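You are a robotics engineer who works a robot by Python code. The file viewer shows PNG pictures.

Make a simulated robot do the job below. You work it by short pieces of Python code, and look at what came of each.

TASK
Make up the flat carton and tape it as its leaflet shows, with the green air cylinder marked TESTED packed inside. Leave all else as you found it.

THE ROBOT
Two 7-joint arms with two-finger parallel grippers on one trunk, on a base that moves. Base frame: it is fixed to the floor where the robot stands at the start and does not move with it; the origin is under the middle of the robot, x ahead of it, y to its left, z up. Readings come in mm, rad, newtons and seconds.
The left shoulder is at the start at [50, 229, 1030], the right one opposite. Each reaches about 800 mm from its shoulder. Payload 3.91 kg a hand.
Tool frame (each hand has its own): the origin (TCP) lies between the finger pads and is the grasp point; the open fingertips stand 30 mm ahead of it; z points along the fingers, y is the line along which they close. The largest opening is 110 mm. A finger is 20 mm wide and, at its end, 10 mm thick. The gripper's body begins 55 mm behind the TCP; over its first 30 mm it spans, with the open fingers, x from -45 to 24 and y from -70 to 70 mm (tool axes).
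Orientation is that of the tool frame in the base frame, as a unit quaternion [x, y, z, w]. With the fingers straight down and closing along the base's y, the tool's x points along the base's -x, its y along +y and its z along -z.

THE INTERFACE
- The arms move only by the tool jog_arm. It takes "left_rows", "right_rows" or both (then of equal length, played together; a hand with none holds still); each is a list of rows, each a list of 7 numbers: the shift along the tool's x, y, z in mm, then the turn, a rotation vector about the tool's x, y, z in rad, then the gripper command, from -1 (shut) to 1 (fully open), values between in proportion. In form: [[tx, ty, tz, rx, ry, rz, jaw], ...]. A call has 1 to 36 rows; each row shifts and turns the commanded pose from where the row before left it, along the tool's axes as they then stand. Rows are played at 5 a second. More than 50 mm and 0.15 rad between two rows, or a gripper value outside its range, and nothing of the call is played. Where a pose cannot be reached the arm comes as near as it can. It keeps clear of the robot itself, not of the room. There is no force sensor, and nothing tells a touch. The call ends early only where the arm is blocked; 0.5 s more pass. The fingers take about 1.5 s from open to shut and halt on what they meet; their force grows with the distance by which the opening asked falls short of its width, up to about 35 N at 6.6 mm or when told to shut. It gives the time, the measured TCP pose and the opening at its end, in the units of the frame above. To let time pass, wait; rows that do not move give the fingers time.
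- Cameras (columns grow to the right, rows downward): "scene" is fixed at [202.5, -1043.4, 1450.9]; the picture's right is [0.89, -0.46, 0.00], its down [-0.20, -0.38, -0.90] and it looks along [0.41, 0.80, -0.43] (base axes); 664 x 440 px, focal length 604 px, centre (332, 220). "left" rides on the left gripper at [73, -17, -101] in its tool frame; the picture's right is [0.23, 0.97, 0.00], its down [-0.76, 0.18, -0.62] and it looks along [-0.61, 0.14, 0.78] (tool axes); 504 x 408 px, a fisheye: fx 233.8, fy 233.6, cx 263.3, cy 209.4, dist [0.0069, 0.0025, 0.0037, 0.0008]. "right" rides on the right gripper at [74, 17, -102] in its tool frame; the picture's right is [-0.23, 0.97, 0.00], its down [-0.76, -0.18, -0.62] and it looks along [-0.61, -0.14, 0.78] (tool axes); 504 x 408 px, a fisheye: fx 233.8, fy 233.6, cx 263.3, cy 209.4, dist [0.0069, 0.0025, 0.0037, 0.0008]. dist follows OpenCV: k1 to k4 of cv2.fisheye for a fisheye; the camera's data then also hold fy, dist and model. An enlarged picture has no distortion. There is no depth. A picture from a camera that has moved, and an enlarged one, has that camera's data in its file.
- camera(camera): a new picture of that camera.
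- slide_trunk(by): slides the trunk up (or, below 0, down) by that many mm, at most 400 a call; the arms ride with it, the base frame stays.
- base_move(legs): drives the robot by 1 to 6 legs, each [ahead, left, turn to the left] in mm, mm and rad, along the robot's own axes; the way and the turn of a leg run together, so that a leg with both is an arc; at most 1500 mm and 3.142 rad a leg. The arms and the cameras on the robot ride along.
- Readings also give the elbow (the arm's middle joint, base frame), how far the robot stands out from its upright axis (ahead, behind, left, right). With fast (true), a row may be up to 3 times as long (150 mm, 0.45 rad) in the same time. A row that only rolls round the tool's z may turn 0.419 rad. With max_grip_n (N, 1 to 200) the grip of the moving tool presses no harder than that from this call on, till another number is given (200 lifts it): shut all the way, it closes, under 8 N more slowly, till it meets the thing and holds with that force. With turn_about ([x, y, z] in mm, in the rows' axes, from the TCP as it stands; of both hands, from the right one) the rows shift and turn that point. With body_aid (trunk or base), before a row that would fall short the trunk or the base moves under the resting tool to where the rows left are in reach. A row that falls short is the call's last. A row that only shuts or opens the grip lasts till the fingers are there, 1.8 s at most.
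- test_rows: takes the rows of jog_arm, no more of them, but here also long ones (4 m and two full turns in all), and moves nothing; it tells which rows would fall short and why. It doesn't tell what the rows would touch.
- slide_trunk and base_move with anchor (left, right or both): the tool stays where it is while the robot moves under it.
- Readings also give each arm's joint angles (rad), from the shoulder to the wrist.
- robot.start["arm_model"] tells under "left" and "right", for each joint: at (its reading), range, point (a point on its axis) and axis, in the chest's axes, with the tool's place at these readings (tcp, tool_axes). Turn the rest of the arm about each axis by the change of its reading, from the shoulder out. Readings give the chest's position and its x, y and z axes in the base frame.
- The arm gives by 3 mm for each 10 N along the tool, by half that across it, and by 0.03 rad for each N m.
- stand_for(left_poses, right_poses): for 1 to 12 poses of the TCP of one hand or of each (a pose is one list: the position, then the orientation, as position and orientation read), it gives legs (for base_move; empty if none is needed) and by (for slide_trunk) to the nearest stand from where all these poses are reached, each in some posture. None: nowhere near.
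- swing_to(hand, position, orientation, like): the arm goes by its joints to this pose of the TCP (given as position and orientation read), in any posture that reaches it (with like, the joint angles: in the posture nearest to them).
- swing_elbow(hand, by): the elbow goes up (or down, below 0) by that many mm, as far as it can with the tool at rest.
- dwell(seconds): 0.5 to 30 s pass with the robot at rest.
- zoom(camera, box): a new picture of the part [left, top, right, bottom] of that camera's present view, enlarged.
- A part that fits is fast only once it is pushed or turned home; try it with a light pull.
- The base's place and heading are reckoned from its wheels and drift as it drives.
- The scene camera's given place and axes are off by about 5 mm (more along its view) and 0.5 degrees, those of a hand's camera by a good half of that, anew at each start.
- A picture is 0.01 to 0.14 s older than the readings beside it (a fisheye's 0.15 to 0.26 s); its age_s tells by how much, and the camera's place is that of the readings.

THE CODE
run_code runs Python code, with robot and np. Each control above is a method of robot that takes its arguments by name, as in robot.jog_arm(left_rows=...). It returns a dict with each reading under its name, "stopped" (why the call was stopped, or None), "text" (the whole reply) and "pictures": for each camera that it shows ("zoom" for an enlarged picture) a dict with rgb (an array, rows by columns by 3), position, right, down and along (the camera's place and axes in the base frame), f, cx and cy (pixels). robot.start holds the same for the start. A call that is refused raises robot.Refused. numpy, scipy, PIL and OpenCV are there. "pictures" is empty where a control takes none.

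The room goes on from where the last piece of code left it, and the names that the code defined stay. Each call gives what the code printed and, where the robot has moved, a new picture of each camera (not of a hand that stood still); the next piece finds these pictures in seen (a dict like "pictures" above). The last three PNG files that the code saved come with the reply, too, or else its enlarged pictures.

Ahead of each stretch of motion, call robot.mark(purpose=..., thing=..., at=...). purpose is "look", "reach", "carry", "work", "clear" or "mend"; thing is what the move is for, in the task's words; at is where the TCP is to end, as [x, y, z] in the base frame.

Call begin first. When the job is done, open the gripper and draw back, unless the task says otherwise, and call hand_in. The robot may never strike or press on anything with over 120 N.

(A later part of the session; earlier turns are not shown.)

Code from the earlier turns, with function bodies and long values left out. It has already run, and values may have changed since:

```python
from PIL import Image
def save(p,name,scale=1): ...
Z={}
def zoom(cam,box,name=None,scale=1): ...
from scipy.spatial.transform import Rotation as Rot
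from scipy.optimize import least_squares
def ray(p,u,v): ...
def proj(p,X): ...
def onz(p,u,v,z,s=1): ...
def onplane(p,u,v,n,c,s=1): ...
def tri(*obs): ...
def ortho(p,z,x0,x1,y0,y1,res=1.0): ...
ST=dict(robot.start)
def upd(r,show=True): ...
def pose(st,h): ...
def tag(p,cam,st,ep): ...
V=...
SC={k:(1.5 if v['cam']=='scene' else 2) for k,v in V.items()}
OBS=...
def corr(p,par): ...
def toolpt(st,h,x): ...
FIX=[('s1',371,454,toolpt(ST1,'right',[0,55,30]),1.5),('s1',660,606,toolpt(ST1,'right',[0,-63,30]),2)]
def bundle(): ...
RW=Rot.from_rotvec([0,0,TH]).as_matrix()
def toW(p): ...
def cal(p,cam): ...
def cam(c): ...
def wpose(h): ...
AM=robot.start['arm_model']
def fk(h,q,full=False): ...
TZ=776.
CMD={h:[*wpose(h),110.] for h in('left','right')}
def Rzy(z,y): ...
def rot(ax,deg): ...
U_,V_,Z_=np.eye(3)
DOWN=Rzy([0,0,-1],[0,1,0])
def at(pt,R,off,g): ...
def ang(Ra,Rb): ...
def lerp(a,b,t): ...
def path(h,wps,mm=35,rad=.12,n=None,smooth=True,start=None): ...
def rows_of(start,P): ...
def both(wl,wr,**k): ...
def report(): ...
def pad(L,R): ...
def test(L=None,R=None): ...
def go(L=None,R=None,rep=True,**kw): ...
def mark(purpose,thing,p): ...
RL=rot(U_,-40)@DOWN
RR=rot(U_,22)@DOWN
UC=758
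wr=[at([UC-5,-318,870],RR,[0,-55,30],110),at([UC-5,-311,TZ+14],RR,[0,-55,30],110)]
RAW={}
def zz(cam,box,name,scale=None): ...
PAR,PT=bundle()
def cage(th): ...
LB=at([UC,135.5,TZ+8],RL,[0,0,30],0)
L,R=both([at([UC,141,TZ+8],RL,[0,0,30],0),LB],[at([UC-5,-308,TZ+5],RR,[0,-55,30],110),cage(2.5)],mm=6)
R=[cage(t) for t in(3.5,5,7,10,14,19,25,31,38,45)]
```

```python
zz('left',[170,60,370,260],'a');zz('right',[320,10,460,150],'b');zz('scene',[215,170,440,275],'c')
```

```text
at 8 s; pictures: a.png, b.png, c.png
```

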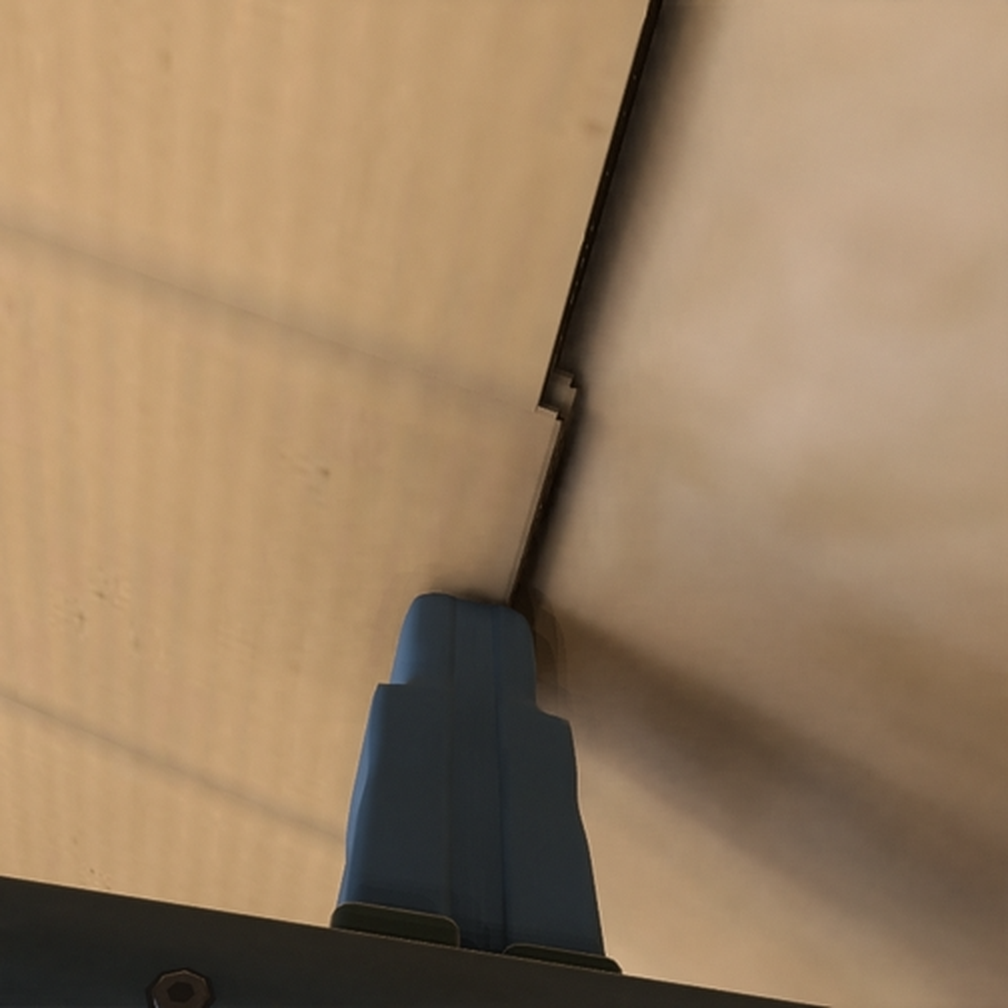

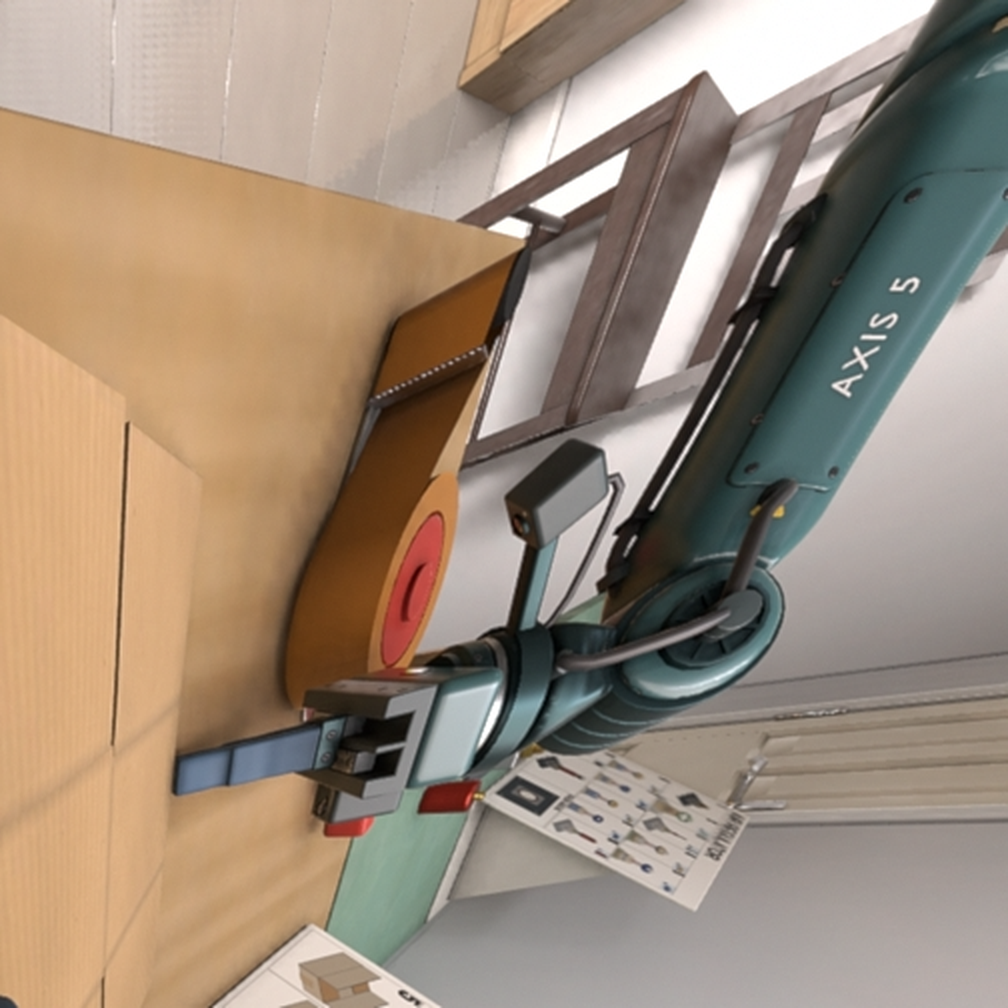

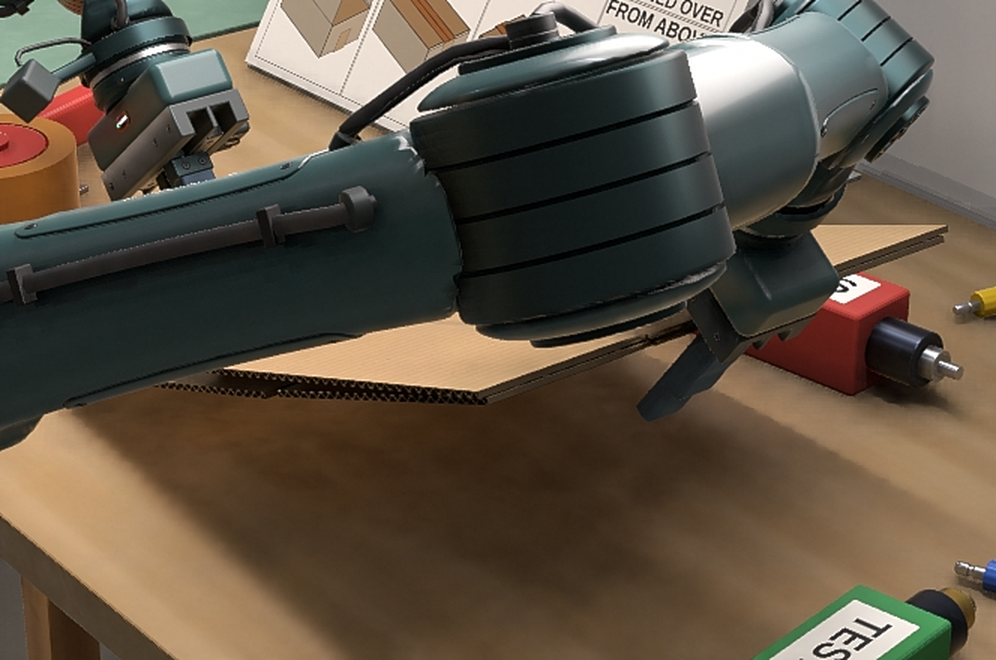

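```python
a=Z['a'];print('wFL',onz(a,560,420,782),onz(a,560,420,785),'low',onz(a,578,386,777))
pl,Rl=wpose('left');print('tip',pl+Rl@[0,0,30])
c=Z['c']
zz('right',[70,0,270,270],'d')
zz('scene',[240,215,345,255],'e')
zz('left',[10,0,170,200],'f')
```

```text
wFL [718.903 139.713 782.   ] [717.892 141.474 785.   ] low [714.912 138.116 777.   ]
tip [760.18  138.967 788.955]
at 8 s; pictures: d.png, e.png, f.png
```

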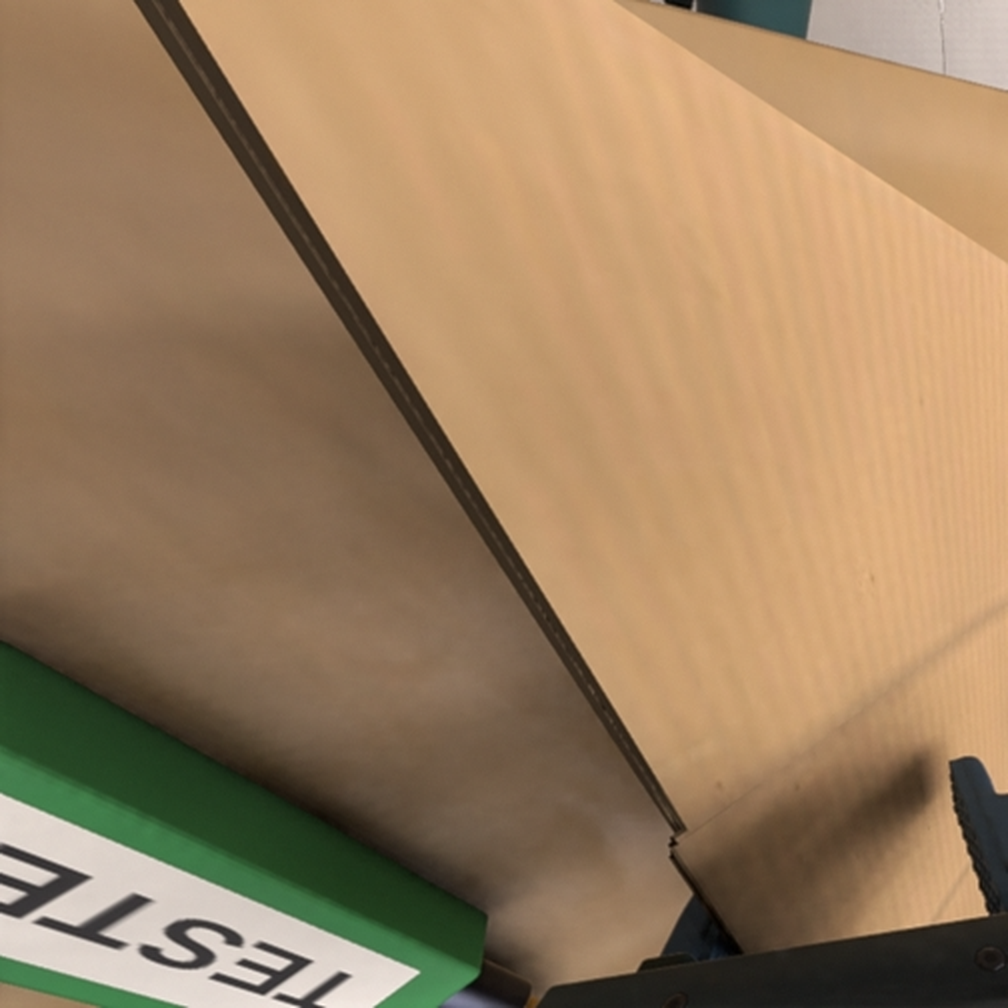

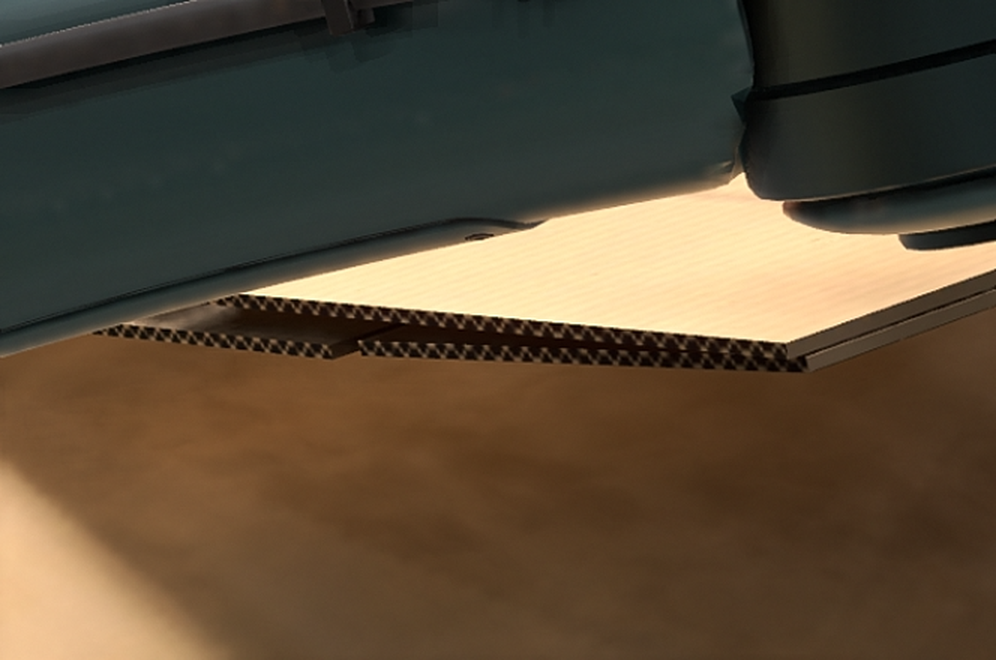

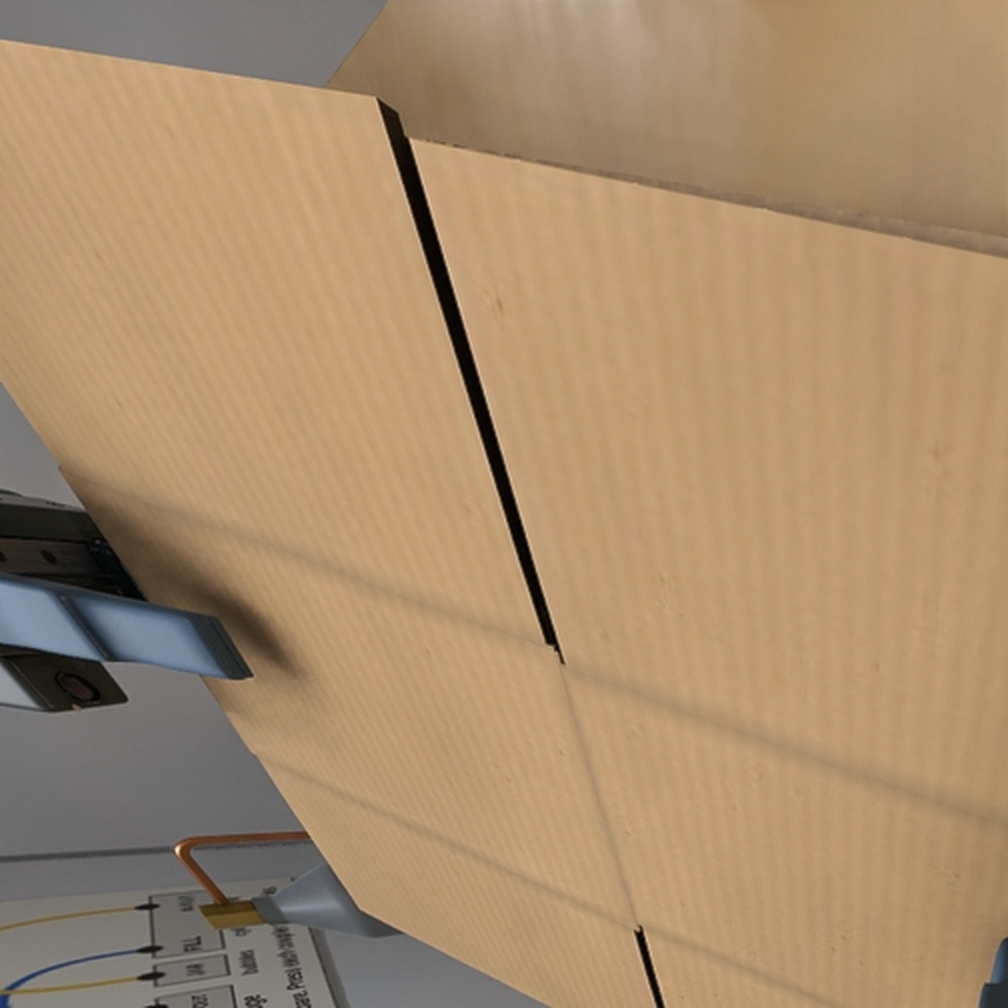

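```python
def ik(h,p,R,q0,dz=0,du=0,dv=0,w=0.02):
    rg=np.array(AM[h]['range']);q0=np.clip(np.array(q0,float),rg[:,0]+.02,rg[:,1]-.02);p=np.array(p,float)-[du,dv,dz]
    def f(q):
        P,Rt=fk(h,q);return np.r_[(P-p)/10,Rot.from_matrix(Rt@R.T).as_rotvec()*20,w*(q-q0)]
    s=least_squares(f,q0,bounds=(rg[:,0]+.01,rg[:,1]-.01),max_nfev=60);return s.x,np.linalg.norm(s.fun[:6])
def iks(h,c,n=10,**k):
    rg=np.array(AM[h]['range']);rs=np.random.RandomState(0);mid=rg.mean(1);out=[]
    for i in range(n):
        q,e=ik(h,c[0],c[1],np.array(ST[h+'_joint angles']) if i==0 else rs.uniform(rg[:,0]*.8,rg[:,1]*.8),**k)
        if e<.1: out.append(q);el=fk(h,q,True)[2][3]+[k.get('du',0),k.get('dv',0),k.get('dz',0)];print(i,q.round(2),'margin',np.minimum(q-rg[:,0],rg[:,1]-q).min().round(2),'elbow',el.round(0))
    return out
def fwd(pitch,ysign,yaw=0):
    a=np.radians(pitch);return rot(Z_,yaw)@Rzy([np.cos(a),0,-np.sin(a)],[0,0,ysign])
for ys in(1,-1):
    print('ys',ys);iks('right',at([627,-145,786],fwd(30,ys),[0,-55*ys,30],110),dz=150,n=8)
```

```text
ys 1
2 [ 0.27  0.69 -1.28  2.26 -0.57 -1.42  2.97] margin 0.03 elbow [ 391. -437.  939.]
3 [ 0.44  0.72 -1.45  2.26  2.62  1.49 -0.06] margin 0.25 elbow [ 425. -443.  958.]
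4 [-0.55 -0.11 -0.36  2.26 -0.55 -0.74  1.87] margin 0.25 elbow [ 173. -210.  907.]
5 [ 0.74  0.71 -1.77  2.26 -0.43 -1.6  -2.99] margin 0.01 elbow [ 483. -441.  994.]
6 [-0.64 -0.39 -0.23  2.26 -0.33 -0.61  1.43] margin 0.01 elbow [ 164. -130.  938.]
7 [-0.64 -0.39 -0.23  2.26 -0.33 -0.61  1.43] margin 0.01 elbow [ 164. -130.  938.]
ys -1
2 [ 0.91  0.68 -1.94  2.26 -0.36 -1.65  0.27] margin 0.26 elbow [ 513. -432. 1017.]
3 [-0.36  0.26 -0.59  2.26  2.48  0.98  2.33] margin 0.25 elbow [ 226. -321.  890.]
5 [-0.33  0.3  -0.62  2.26 -0.67 -1.02 -0.76] margin 0.25 elbow [ 235. -333.  890.]
6 [-0.1   0.53 -0.88  2.26 -0.65 -1.21 -0.48] margin 0.25 elbow [ 302. -395.  903.]
7 [-0.43  0.15 -0.52  2.26 -0.65 -0.91 -0.93] margin 0.25 elbow [ 206. -290.  891.]
at 8 s; pictures: none, as the robot has not moved
```

```python
def low(phi,d,al,g):
    Cc=np.array([UC-5,140-441*np.cos(np.radians(phi)),779+441*np.sin(np.radians(phi))]);R=rot(U_,al)@DOWN
    return at(Cc+d*R[:,2],R,[0,-g/2,30],g)
W=[low(17.5,62,37,80),low(14,52,34,98),low(10.5,40,30,110),low(7.3,28,26,110),low(4.5,16,23,110),low(2.6,8,22,110),low(1.3,3,22,110),at([UC-5,-310,786],RR,[0,-55,30],110)]
for w in W: print((w[0]+w[1]@[0,-w[2]/2,30]).round(1))
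mark('mend','flat carton',W[-1])
go(None,W)
zz('left',[170,60,370,260],'a');zz('scene',[215,190,445,320],'c')
```

```text
[ 753.  -243.3  862.1]
[ 753.  -258.8  842.6]
[ 753.  -273.6  824.7]
[ 753.  -285.2  809.9]
[ 753.  -293.4  798.9]
[ 753.  -297.5  791.6]
[ 753.  -299.8  786.2]
[ 753. -310.  786.]
left [759.7 155.7 811.2] err [1.7 0.9 4.2] rot [-0.008 -0.004  0.004] gap 0.0 q [ 1.21  0.94 -1.3   1.61 -1.18  1.15 -2.63] elb [509. 442. 963.]
right [ 753.7 -270.8  833.6] err [ 0.7 -0.6 -0.8] rot [-0.    -0.001  0.   ] gap 110.1 q [-1.02  2.32  0.69  1.64 -0.79  0.95 -2.79] elb [ 514. -470. 1134.]
at 10 s; pictures: scene, right, left, a.png, c.png
```

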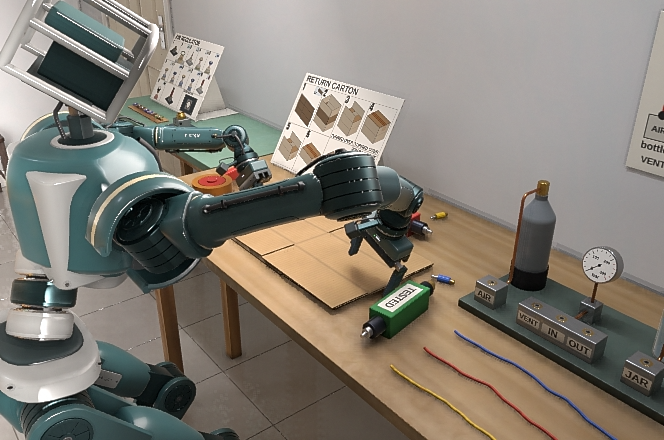

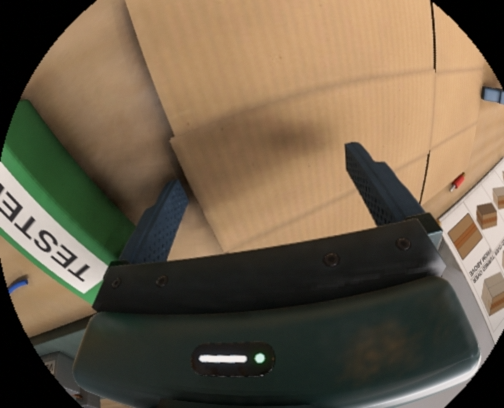

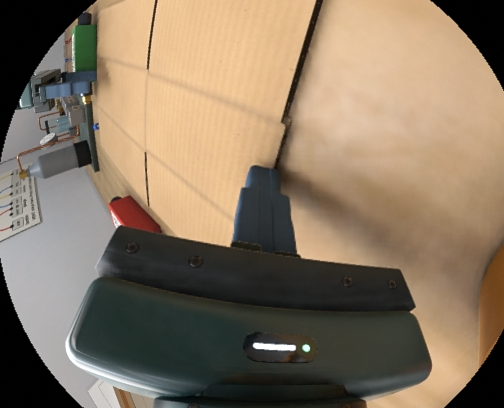

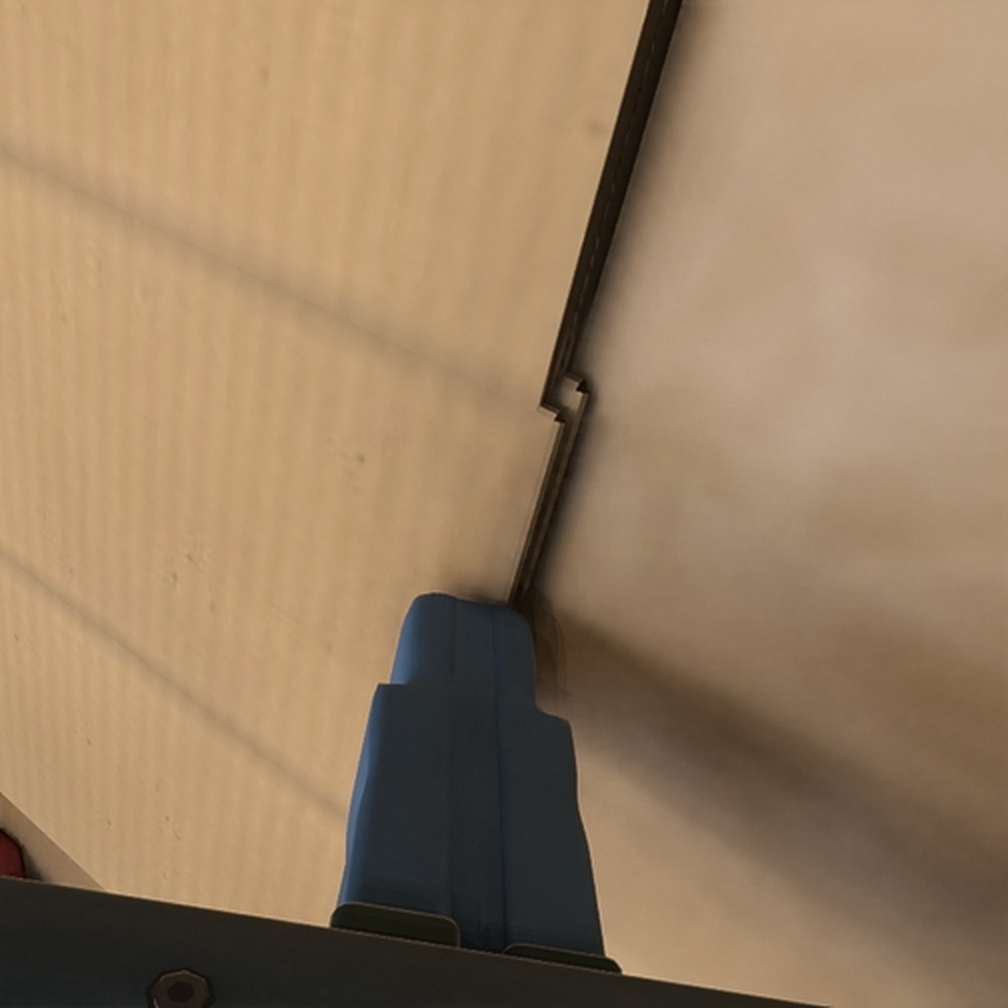

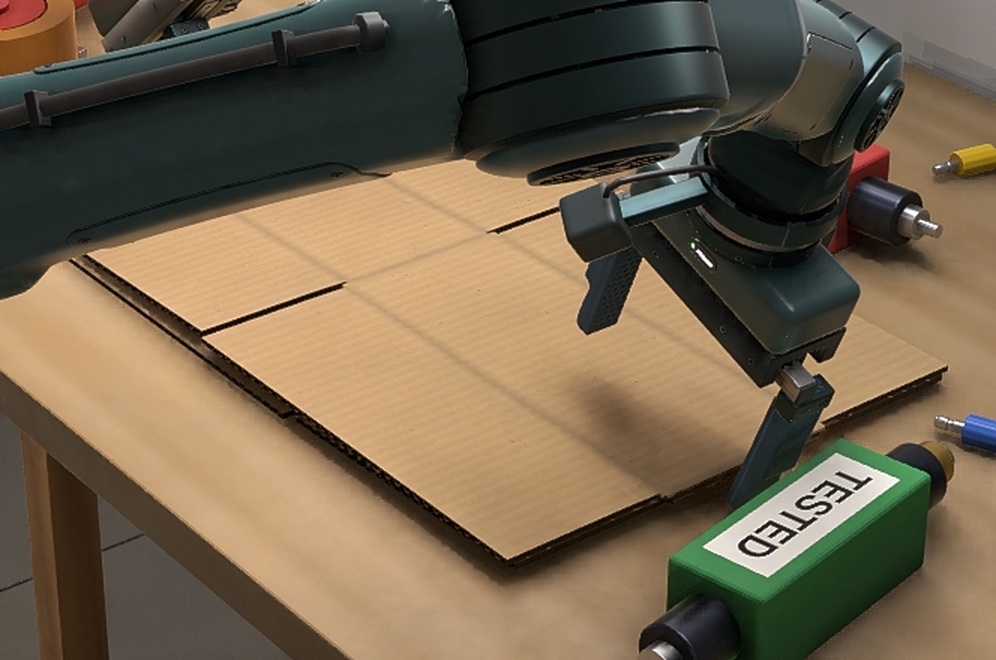

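```python
def track(h,P,q0=None,**k):
    q=np.array(ST[h+'_joint angles'] if q0 is None else q0);rg=np.array(AM[h]['range']);worst=0;m=9
    for c in P:
        q,e=ik(h,c[0],c[1],q,w=.05,**k);worst=max(worst,e);m=min(m,np.minimum(q-rg[:,0],rg[:,1]-q).min())
    el=fk(h,q,True)[2][3]+[k.get('du',0),k.get('dv',0),k.get('dz',0)]
    print('track err',round(worst,2),'min margin',round(m,2),q.round(2),'elbow',el.round(0));return q
def lipR(pitch,ys,yaw): return rot(V_,pitch)@rot(Z_,yaw)@Rzy([1,0,0],[0,0,ys])
for ys in(1,-1):
  for yaw in(0,25,40):
    Rq=lipR(30,ys,yaw);e=at([612,-150,790],Rq,[0,-55*ys,30],110)
    m=lerp(CMD['right'],e,.45);m[0]=m[0]+[0,0,70]
    P=path('right',[[CMD['right'][0]+[0,5,35],RR,110],m,e]);print(ys,yaw,len(P));track('right',P);track('right',P,dz=120);test(None,P)
```

```text
1 0 15
track err 6.24 min margin 0.01 [-1.14  2.56  0.92  2.5  -2.54  1.41  0.56] elbow [ 565. -412. 1129.]
track err 8.54 min margin 0.01 [-1.14  2.56  0.42  2.5   0.04 -1.14 -2.28] elbow [ 564. -418. 1241.]
right hand would fall short: row 10, 11, 12, 13, 14, 15 (row 10: joint 4 at its end (1 is at the shoulder); short by 4.0 mm and 0.035 rad; the last pose is in reach with the trunk moved by 100.0 mm; with body_aid the robot looks for a place from which the rows are in reach)
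1 25 13
track err 4.99 min margin 0.01 [-0.96  2.56  0.19  2.5  -0.61 -1.03 -1.94] elbow [ 542. -422. 1162.]
track err 4.82 min margin 0.01 [-1.14  2.56  0.17  2.47 -0.57 -1.05 -2.02] elbow [ 562. -422. 1239.]
right hand would fall short: row 11, 12, 13 (row 11: joint 2, 4 at its end (1 is at the shoulder); short by 18.0 mm and 0.122 rad; the last pose is in reach with the trunk moved by 100.0 mm; with body_aid the robot looks for a place from which the rows are in reach)
1 40 13
track err 1.63 min margin 0.01 [-0.84  2.56 -0.02  2.5  -1.02 -0.98 -1.66] elbow [ 523. -425. 1186.]
track err 3.81 min margin 0.01 [-1.14  2.56  0.05  2.36 -0.99 -0.98 -1.76] elbow [ 561. -424. 1238.]
right hand would fall short: row 12, 13 (row 12: joint 4 at its end (1 is at the shoulder); short by 7.0 mm and 0.035 rad; the last pose is in reach with the trunk moved by 50.0 mm; with body_aid the robot looks for a place from which the rows are in reach)
-1 0 18
track err 6.24 min margin 0.01 [-1.14  2.56  0.92  2.5  -2.54  1.4  -2.58] elbow [ 565. -412. 1129.]
track err 8.89 min margin 0.01 [-1.14  2.56  0.55  2.5  -2.85  1.16 -2.4 ] elbow [ 565. -416. 1243.]
right hand would fall short: row 14, 15, 16, 17, 18 (row 14: joint 4 at its end (1 is at the shoulder); short by 7.0 mm and 0.07 rad; the last pose is in reach with the trunk moved by 100.0 mm; with body_aid the robot looks for a place from which the rows are in reach)
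-1 25 20
track err 5.92 min margin 0.01 [-1.14  2.    0.77  2.5  -2.85  0.63 -2.99] elbow [ 453. -529. 1075.]
track err 9.34 min margin 0.01 [-1.14  2.56  0.58  2.49 -2.85  1.   -2.5 ] elbow [ 565. -416. 1243.]
right hand would fall short: row 14, 15, 16, 17, 18, 19, 20 (row 14: joint 4 at its end (1 is at the shoulder); short by 5.0 mm and 0.052 rad; the last pose is in reach with the trunk moved by 100.0 mm; with body_aid the robot looks for a place from which the rows are in reach)
-1 40 20
track err 4.6 min margin 0.01 [-0.94  1.92  0.56  2.5  -2.85  0.35 -2.99] elbow [ 421. -541. 1083.]
track err 9.48 min margin 0.01 [-1.14  2.07  0.54  2.37 -2.85  0.33 -2.99] elbow [ 467. -521. 1198.]
right hand would fall short: row 15, 16, 17, 18, 19, 20 (row 15: joint 4 at its end (1 is at the shoulder); short by 10.0 mm and 0.105 rad; the last pose is in reach with the trunk moved by 50.0 mm; with body_aid the robot looks for a place from which the rows are in reach)
at 10 s; pictures: scene
```

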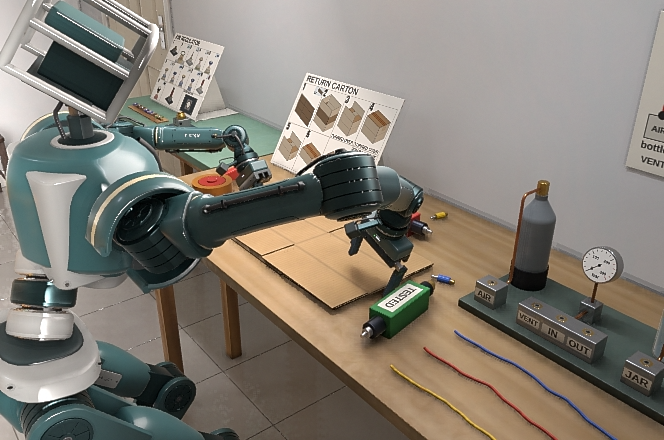

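```python
def ikel(h,c,q0,el_t,**k):
    # IK with the elbow drawn towards a natural direction
    rg=np.array(AM[h]['range']);off=np.array([k.get('du',0),k.get('dv',0),k.get('dz',0)]);q0=np.clip(np.array(q0,float),rg[:,0]+.02,rg[:,1]-.02)
    def f(q):
        P,Rt,pts,_=fk(h,q,True);d=pts[3]-pts[1]
        return np.r_[(P+off-c[0])/10,Rot.from_matrix(Rt@c[1].T).as_rotvec()*20,.15*(d/np.linalg.norm(d)-el_t),.01*(q-q0)]
    s=least_squares(f,q0,bounds=(rg[:,0]+.01,rg[:,1]-.01),max_nfev=80);return s.x,np.linalg.norm(s.fun[:6])
def show(h,name,c,seeds,**k):
    sg=1 if h=='left' else -1
    for q0 in seeds:
        q,e=ikel(h,c,q0,np.array([.2,.7*sg,-.68]),**k);el=fk(h,q,True)[2][3]+[k.get('du',0),k.get('dv',0),k.get('dz',0)]
        print(h,name,'e %.2f'%e,q.round(2),'elbow',el.round(0))
SE=[[.6,.7,-1,1.8,-1,1,j] for j in(-2,0,2)]+[[.6,.7,-1,1.8,1.8,-1,0]]
k=dict(du=-90,dz=60)
for ys in(1,-1):
    Rq=lipR(30,ys,15)
    show('right','lip ys%d'%ys,at([620,-150,790],Rq,[0,-55*ys,30],110),SE,**k)
    show('right','lifted',at([660,30,1000],lipR(10,ys,15),[0,0,30],0),SE[1:2],**k)
FW=Rzy([1,0,0],[0,-1,0]);print('x of FW',FW[:,0])
show('right','shortflap',at([665,-125,870],rot(V_,15)@FW,[0,0,30],0),SE[1:2],**k)
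show('right','stood',at([690,-150,1020],rot(V_,105)@FW,[0,0,30],0),SE[1:2],**k)
show('left','pin',CMD['left'],[ST['left_joint angles']],**k)
```

```text
right lip ys1 e 1.86 [-0.13 -0.16 -0.02  2.31 -2.85  1.17 -1.83] elbow [ 208. -202.  783.]
right lip ys1 e 1.86 [-0.13 -0.16 -0.02  2.31 -2.85  1.17 -1.83] elbow [ 208. -202.  783.]
right lip ys1 e 0.00 [ 0.31  0.76 -0.78  2.32  0.03 -1.1   2.57] elbow [ 313. -457.  870.]
right lip ys1 e 1.99 [ 1.81  0.7  -2.56  2.31  2.85  1.12  0.8 ] elbow [ 469. -444. 1131.]
right lifted e 0.00 [ 1.95  0.12 -2.06  2.16 -2.85  1.55  0.62] elbow [ 519. -273. 1196.]
right lip ys-1 e 0.00 [ 0.31  0.76 -0.78  2.32  0.03 -1.1  -0.57] elbow [ 313. -456.  869.]
right lip ys-1 e 0.00 [ 0.32  0.76 -0.79  2.32  0.03 -1.1  -0.56] elbow [ 314. -458.  871.]
right lip ys-1 e 1.85 [-0.13 -0.17 -0.02  2.31 -2.85  1.17  1.31] elbow [ 208. -201.  783.]
right lip ys-1 e 0.00 [ 0.32  0.76 -0.79  2.32  0.03 -1.1  -0.56] elbow [ 314. -457.  871.]
right lifted e 0.00 [ 0.75  0.13 -1.1   2.16 -0.37 -1.49 -0.62] elbow [ 445. -275.  867.]
x of FW [-0.  0.  1.]
right shortflap e 5.06 [-0.31 -0.39 -0.09  2.22 -2.85  0.56 -0.64] elbow [ 160. -133.  810.]
right stood e 0.00 [ 1.8   0.32 -1.49  1.05 -1.26  2.    0.81] elbow [ 520. -333. 1159.]
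left pin e 0.00 [ 0.94  0.49 -0.71  1.02 -1.63  1.48 -2.88] elbow [464. 339. 936.]
at 10 s; pictures: none, as the robot has not moved
```

```python
k=dict(du=-120,dz=0)
Rq=lipR(30,-1,20)
show('right','lip',at([620,-150,790],Rq,[0,55,30],110),SE[1:2],**k)
show('right','lifted',at([660,30,1000],lipR(10,-1,20),[0,0,30],0),[[.3,.7,-.8,2.2,0,-1,-.5]],**k)
show('left','pin',CMD['left'],[ST['left_joint angles']],**k)
up=[CMD['right'][0]+[0,10,110],rot(U_,15)@DOWN,110]
mark('reach','upper flap of the carton',up)
go(None,path('right',[up]))
r=upd(robot.base_move(legs=[[-120,0,0]],anchor='left'));print(r['text'])
CMD['right']=[*wpose('right'),110];report()
```

```text
right lip e 0.00 [ 0.45  0.75 -0.65  2.3   0.35 -1.11 -0.72] elbow [ 315. -456.  824.]
right lifted e 0.00 [ 0.92  0.14 -0.97  2.13 -0.09 -1.45 -0.68] elbow [ 451. -282.  851.]
left pin e 0.00 [ 1.11  0.43 -0.72  0.88 -1.63  1.57 -2.88] elbow [463. 322. 915.]
left [759.7 155.8 811.2] err [1.7 1.  4.2] rot [-0.008 -0.004  0.004] gap 0.0 q [ 1.21  0.94 -1.3   1.6  -1.18  1.15 -2.63] elb [506. 441. 964.]
right [ 754.  -259.2  943. ] err [ 1.   1.1 -1.4] rot [-0.004 -0.001 -0.001] gap 110.1 q [-0.8   2.39  0.76  1.62 -0.8   1.21 -2.63] elb [ 497. -455. 1183.]
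clock: 14.1
left_position: [712.5, 288.8, 812.0]
left_orientation: [-0.086, 0.935, -0.344, 0.032]
left_finger_gap: 0.0
left_joint angles: [1.311, 0.546, -1.269, 0.876, -1.162, 1.361, -2.922]
left_elbow: [389.5, 425.7, 968.4]
right_position: [665.9, -140.5, 942.7]
right_orientation: [-0.091, 0.988, 0.127, -0.011]
right_finger_gap: 110.1
right_joint angles: [-0.806, 2.393, 0.756, 1.614, -0.803, 1.21, -2.634]
right_elbow: [449.6, -379.7, 1182.2]
trunk travel left (down, up): [-250.0, 253.0]
robot x, y, heading: [145.4, 2.9, 0.183]
stands out: [654.0, 295.0, 438.0, 505.0]
chest position: [144.1, 1.6, 1030.8]
chest axes: [[0.9836, 0.1803, 0.0005], [-0.1803, 0.9836, 0.0], [-0.0005, -0.0001, 1.0]]
left [752.8 155.8 812. ] err [-5.2  1.   5. ] rot [-0.007 -0.001  0.003] gap 0.0 q [ 1.31  0.55 -1.27  0.88 -1.16  1.36 -2.92] elb [460. 349. 968.]
right [ 629.7 -258.1  942.7] err [0. 0. 0.] rot [0. 0. 0.] gap 110.1 q [-0.81  2.39  0.76  1.61 -0.8   1.21 -2.63] elb [ 374. -454. 1182.]
at 14 s; pictures: scene, right, left
```

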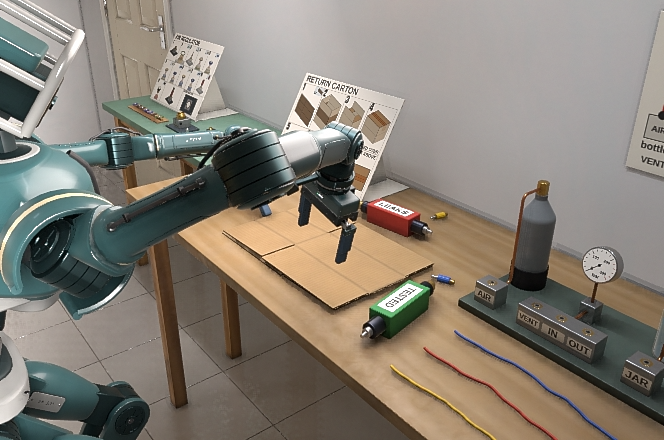

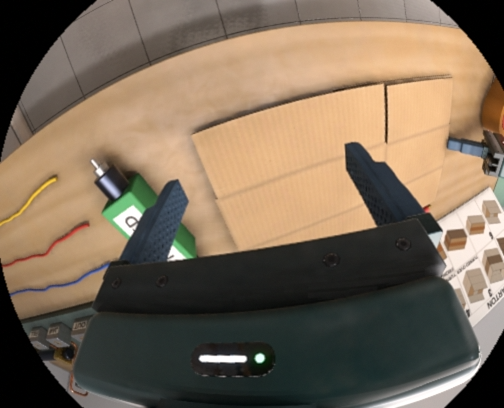

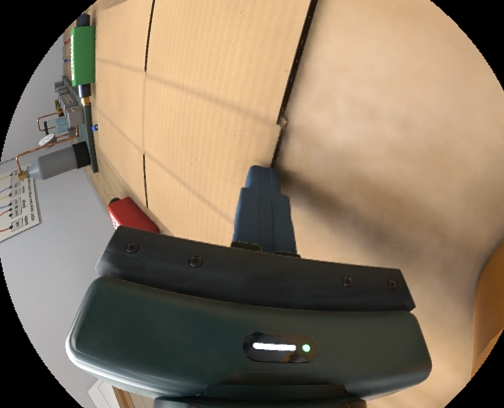

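```python
CMD['left']=[*wpose('left'),0]
def simswing(h,q1,n=10):
    q0=np.array(ST[h+'_joint angles'])
    for t in np.linspace(0,1,n+1):
        P,Rt,pts,_=fk(h,q0+(np.array(q1)-q0)*t,True);print(P.round(0),Rt[:,2].round(2),'elb',pts[3].round(0),'wr',pts[5].round(0))
def swing(h,c,like):
    r=upd(robot.swing_to(hand=h,position=[float(x) for x in RW@c[0]],orientation=[float(x) for x in Rot.from_matrix(RW@c[1]).as_quat()],like=[float(x) for x in like]))
    CMD[h]=[c[0],c[1],CMD[h][2]];report();return r
RQ=lipR(30,-1,20)
pre=at([625,-150,870],RQ,[0,55,30],110)
q1,e=ikel('right',pre,[.45,.75,-.65,2.3,.35,-1.1,-.7],np.array([.3,-.75,-.55]));print(q1,e)
simswing('right',q1)
```

```text
[ 0.74   0.766 -0.664  2.311  0.56  -1.283 -0.684] 0.0003017567850825931
[ 629. -259.  944.] [ 0.    0.26 -0.97] elb [ 373. -454. 1184.] wr [ 629. -308. 1127.]
[ 643. -283.  972.] [ 0.23  0.48 -0.85] elb [ 326. -491. 1179.] wr [ 599. -374. 1133.]
[ 656. -311. 1002.] [ 0.48  0.61 -0.64] elb [ 282. -522. 1159.] wr [ 565. -426. 1123.]
[ 665. -343. 1029.] [ 0.69  0.62 -0.38] elb [ 246. -544. 1126.] wr [ 534. -460. 1101.]
[ 671. -376. 1043.] [ 0.85  0.51 -0.14] elb [ 222. -558. 1083.] wr [ 510. -474. 1070.]
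[ 675. -401. 1040.] [0.94 0.35 0.01] elb [ 212. -563. 1034.] wr [ 497. -467. 1037.]
[ 680. -405. 1019.] [0.98 0.19 0.05] elb [ 218. -559.  984.] wr [ 493. -441. 1010.]
[ 684. -380.  989.] [ 0.99  0.1  -0.02] elb [ 238. -546.  939.] wr [ 495. -399.  993.]
[ 682. -324.  960.] [ 0.98  0.11 -0.16] elb [ 272. -525.  903.] wr [ 496. -345.  990.]
[ 666. -245.  940.] [ 0.92  0.21 -0.32] elb [ 314. -496.  879.] wr [ 490. -285. 1001.]
[ 628. -160.  932.] [ 0.81  0.34 -0.47] elb [ 360. -459.  870.] wr [ 473. -225. 1021.]
at 14 s; pictures: none, as the robot has not moved
```

```python
mark('reach','upper flap of the carton',pre)
r=swing('right',pre,q1)
```

```text
left [753.  155.9 812. ] err [0.1 0.1 0. ] rot [-0.    -0.003 -0.001] gap 0.0 q [ 1.31  0.55 -1.27  0.88 -1.16  1.36 -2.92] elb [458. 349. 966.]
right [ 627.7 -161.   932.4] err [-0.4 -0.8  0.7] rot [-0.002  0.003  0.002] gap 110.1 q [ 1.15  0.98 -1.14  2.31  0.59 -1.1  -0.38] elb [ 370. -503.  964.]
at 18 s; pictures: scene, right
```

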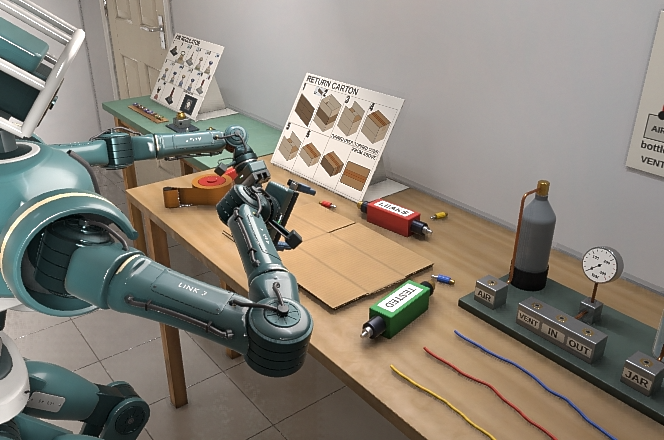

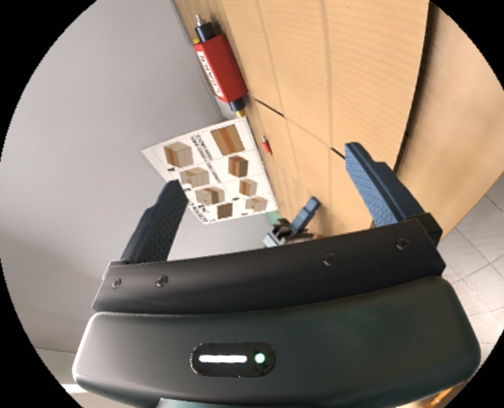

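```python
zz('scene',[155,150,265,220],'gunS')
zz('right',[330,20,480,230],'ra')
c=at([604,-148,797],RQ,[0,55,30],110)
mark('reach','upper flap of the carton',c)
go(None,path('right',[c]))
zz('right',[290,60,430,240],'rb')
```

```text
left [753.  155.9 812. ] err [0.1 0.1 0. ] rot [-0.    -0.003 -0.001] gap 0.0 q [ 1.31  0.55 -1.27  0.88 -1.16  1.36 -2.92] elb [458. 349. 966.]
right [ 606.4 -157.8  859.1] err [-0.7  0.4  0.4] rot [-0.     0.001  0.001] gap 110.1 q [ 0.96  1.   -1.24  2.34  0.29 -1.01 -0.26] elb [ 345. -506.  933.]
at 19 s; pictures: scene, right, gunS.png, ra.png, rb.png
```

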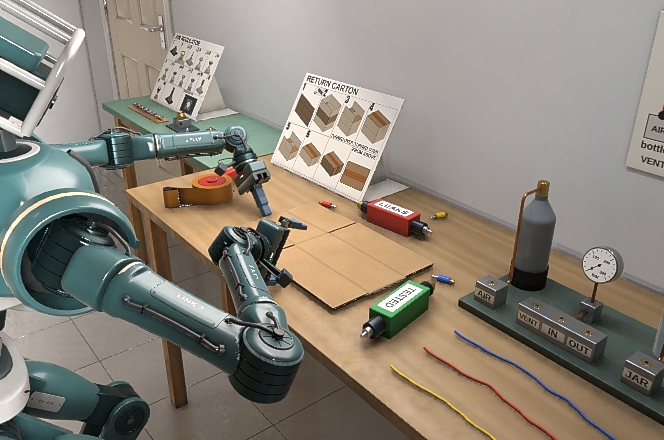

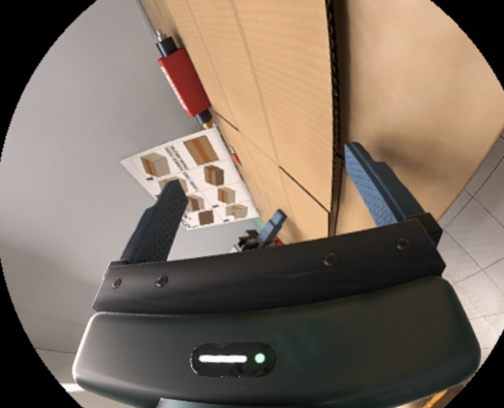

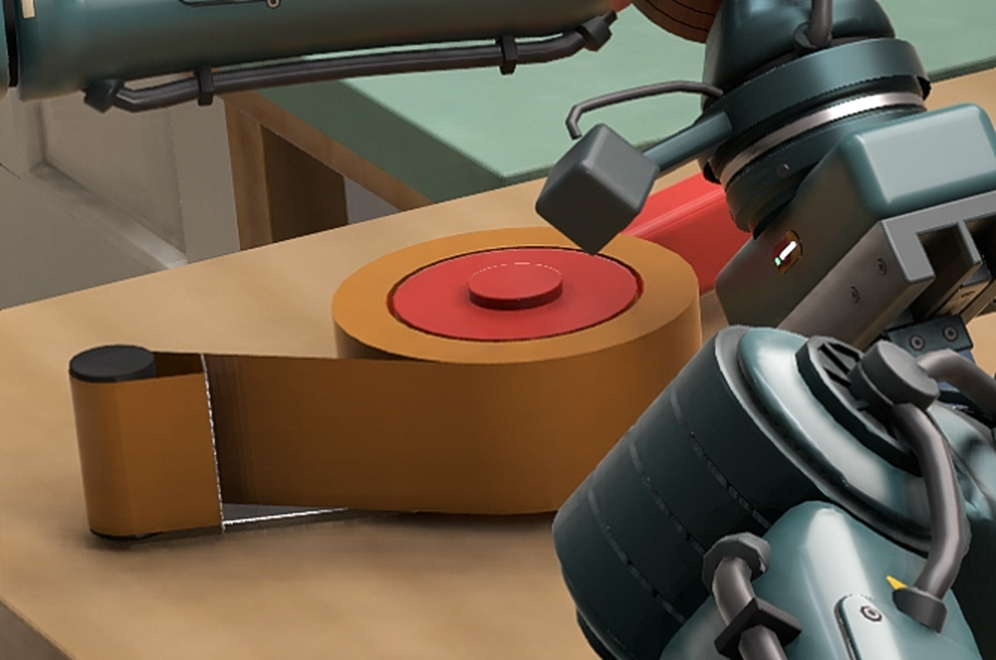

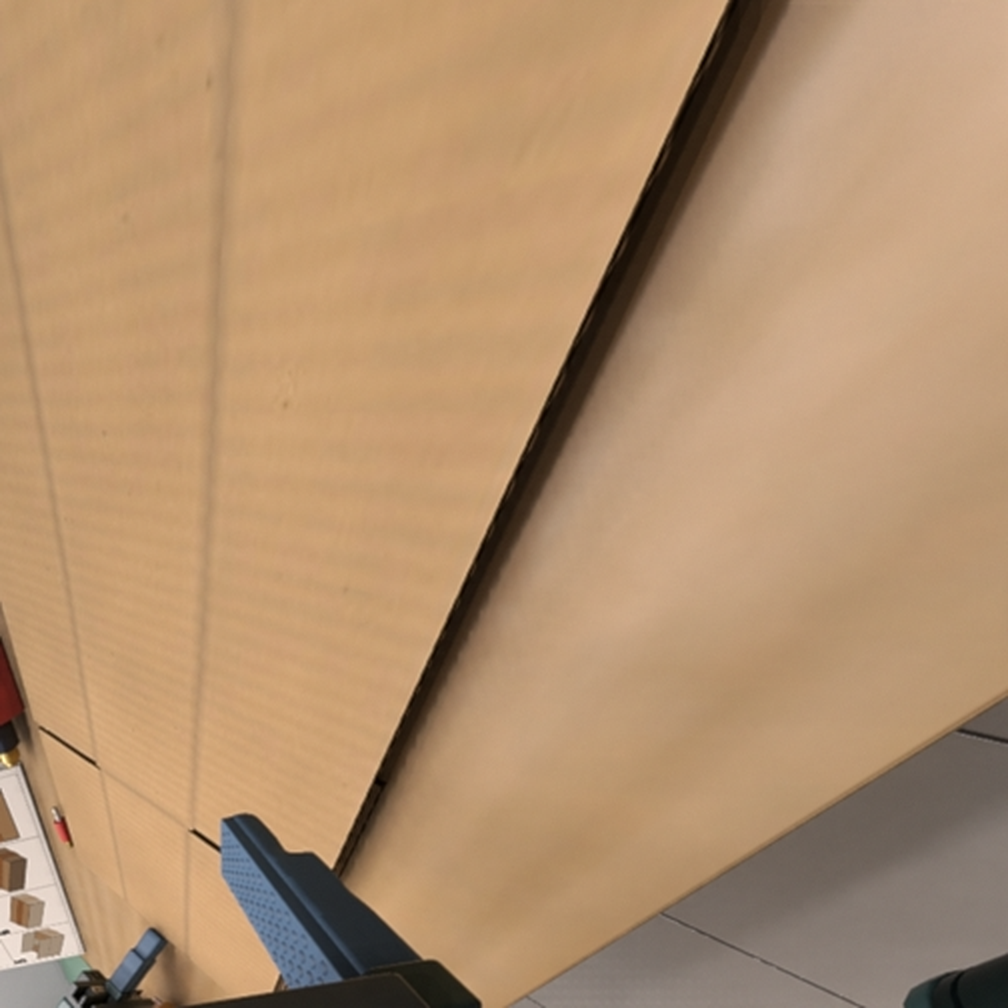

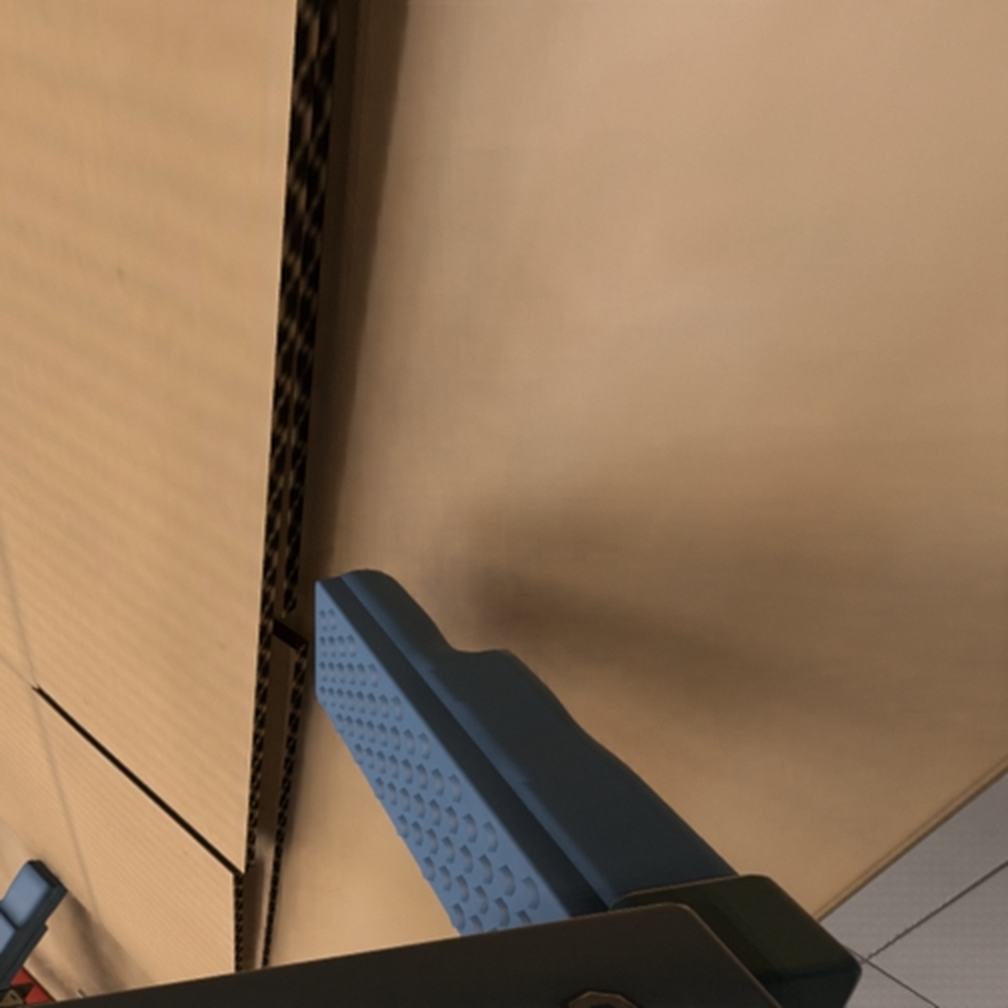

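```python
def plane(p,a,b):
    o,d1=ray(p,*a);_,d2=ray(p,*b);n=np.cross(d1,d2);n/=np.linalg.norm(n);return n,n@o
def line2(pa,a1,a2,pb,b1,b2,axis,vals):
    n1,c1=plane(pa,a1,a2);n2,c2=plane(pb,b1,b2)
    return [np.linalg.solve(np.array([n1,n2,np.eye(3)[axis]]),[c1,c2,v]).round(1) for v in vals]
ra,rb=Z['ra'],Z['rb']
print(line2(ra,(727,0),(330,868),rb,(297,0),(243,873),1,[-200,-150,-100]))
print('slot end',tri((ra,191,830),(rb,36,687)),'B corner',tri((ra,384,784),(rb,298,648)))
pr,Rr=wpose('right')
for x in(-10,10): t=pr+Rr@[x,55,30];print(t,proj(rb,t))
zz('right',[322,125,366,185],'a')
```

```text
[array([ 625.6, -200. ,  789.2]), array([ 625.5, -150. ,  789.2]), array([ 625.5, -100. ,  789.1])]
slot end (array([718.3, -35.1, 789.1]), [0.2, 0.2]) B corner (array([ 623.3, -118. ,  780.6]), [0.1, 0.1])
[ 600.234 -138.2    799.088] [[328.214 697.676]]
[ 606.18  -156.986  795.663] [[329.079 576.779]]
at 19 s; pictures: a.png
```

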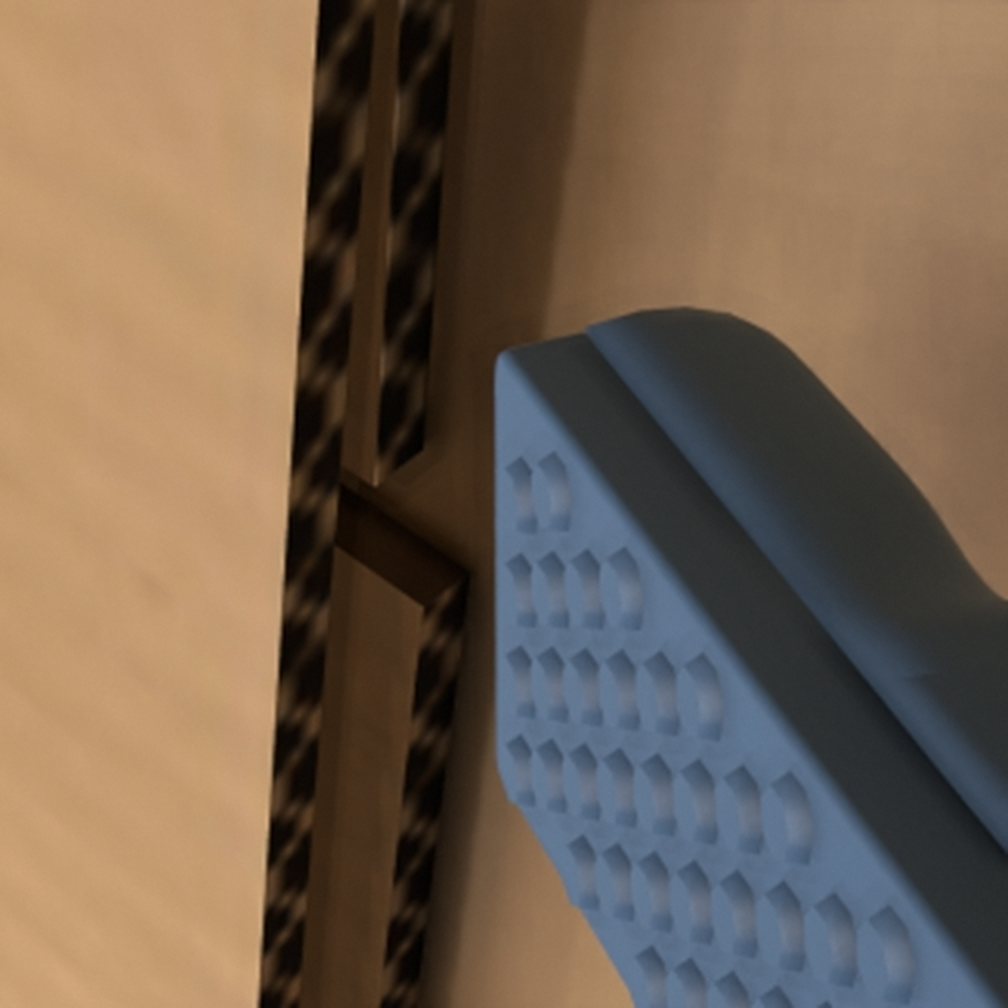

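```python
def corner(u,v,z,R=None,g=110): return at([u,v,z],RQ if R is None else R,[10,g/2,30],g)
lp=[CMD['left'][0]+[0,0,-2.5],CMD['left'][1],0]
mark('reach','upper flap of the carton',corner(630,-146,784.3))
R=[corner(613,-152,789),corner(620,-149,784.8),corner(625,-147,784.3),corner(630,-146,784.3)]
go([lp],R)
zz('right',[322,125,366,185],'a')
```

```text
left [752.4 156.1 811.6] err [-0.5  0.3  2.1] rot [-0.003 -0.006  0.   ] gap 0.0 q [ 1.31  0.55 -1.27  0.87 -1.16  1.36 -2.93] elb [459. 350. 964.]
right [ 624.3 -147.   852.1] err [-5.8 -0.1  4.4] rot [-0.006  0.021  0.009] gap 109.2 q [ 0.98  0.93 -1.24  2.26  0.32 -1.01 -0.3 ] elb [ 362. -492.  928.]
at 21 s; pictures: scene, right, a.png
```

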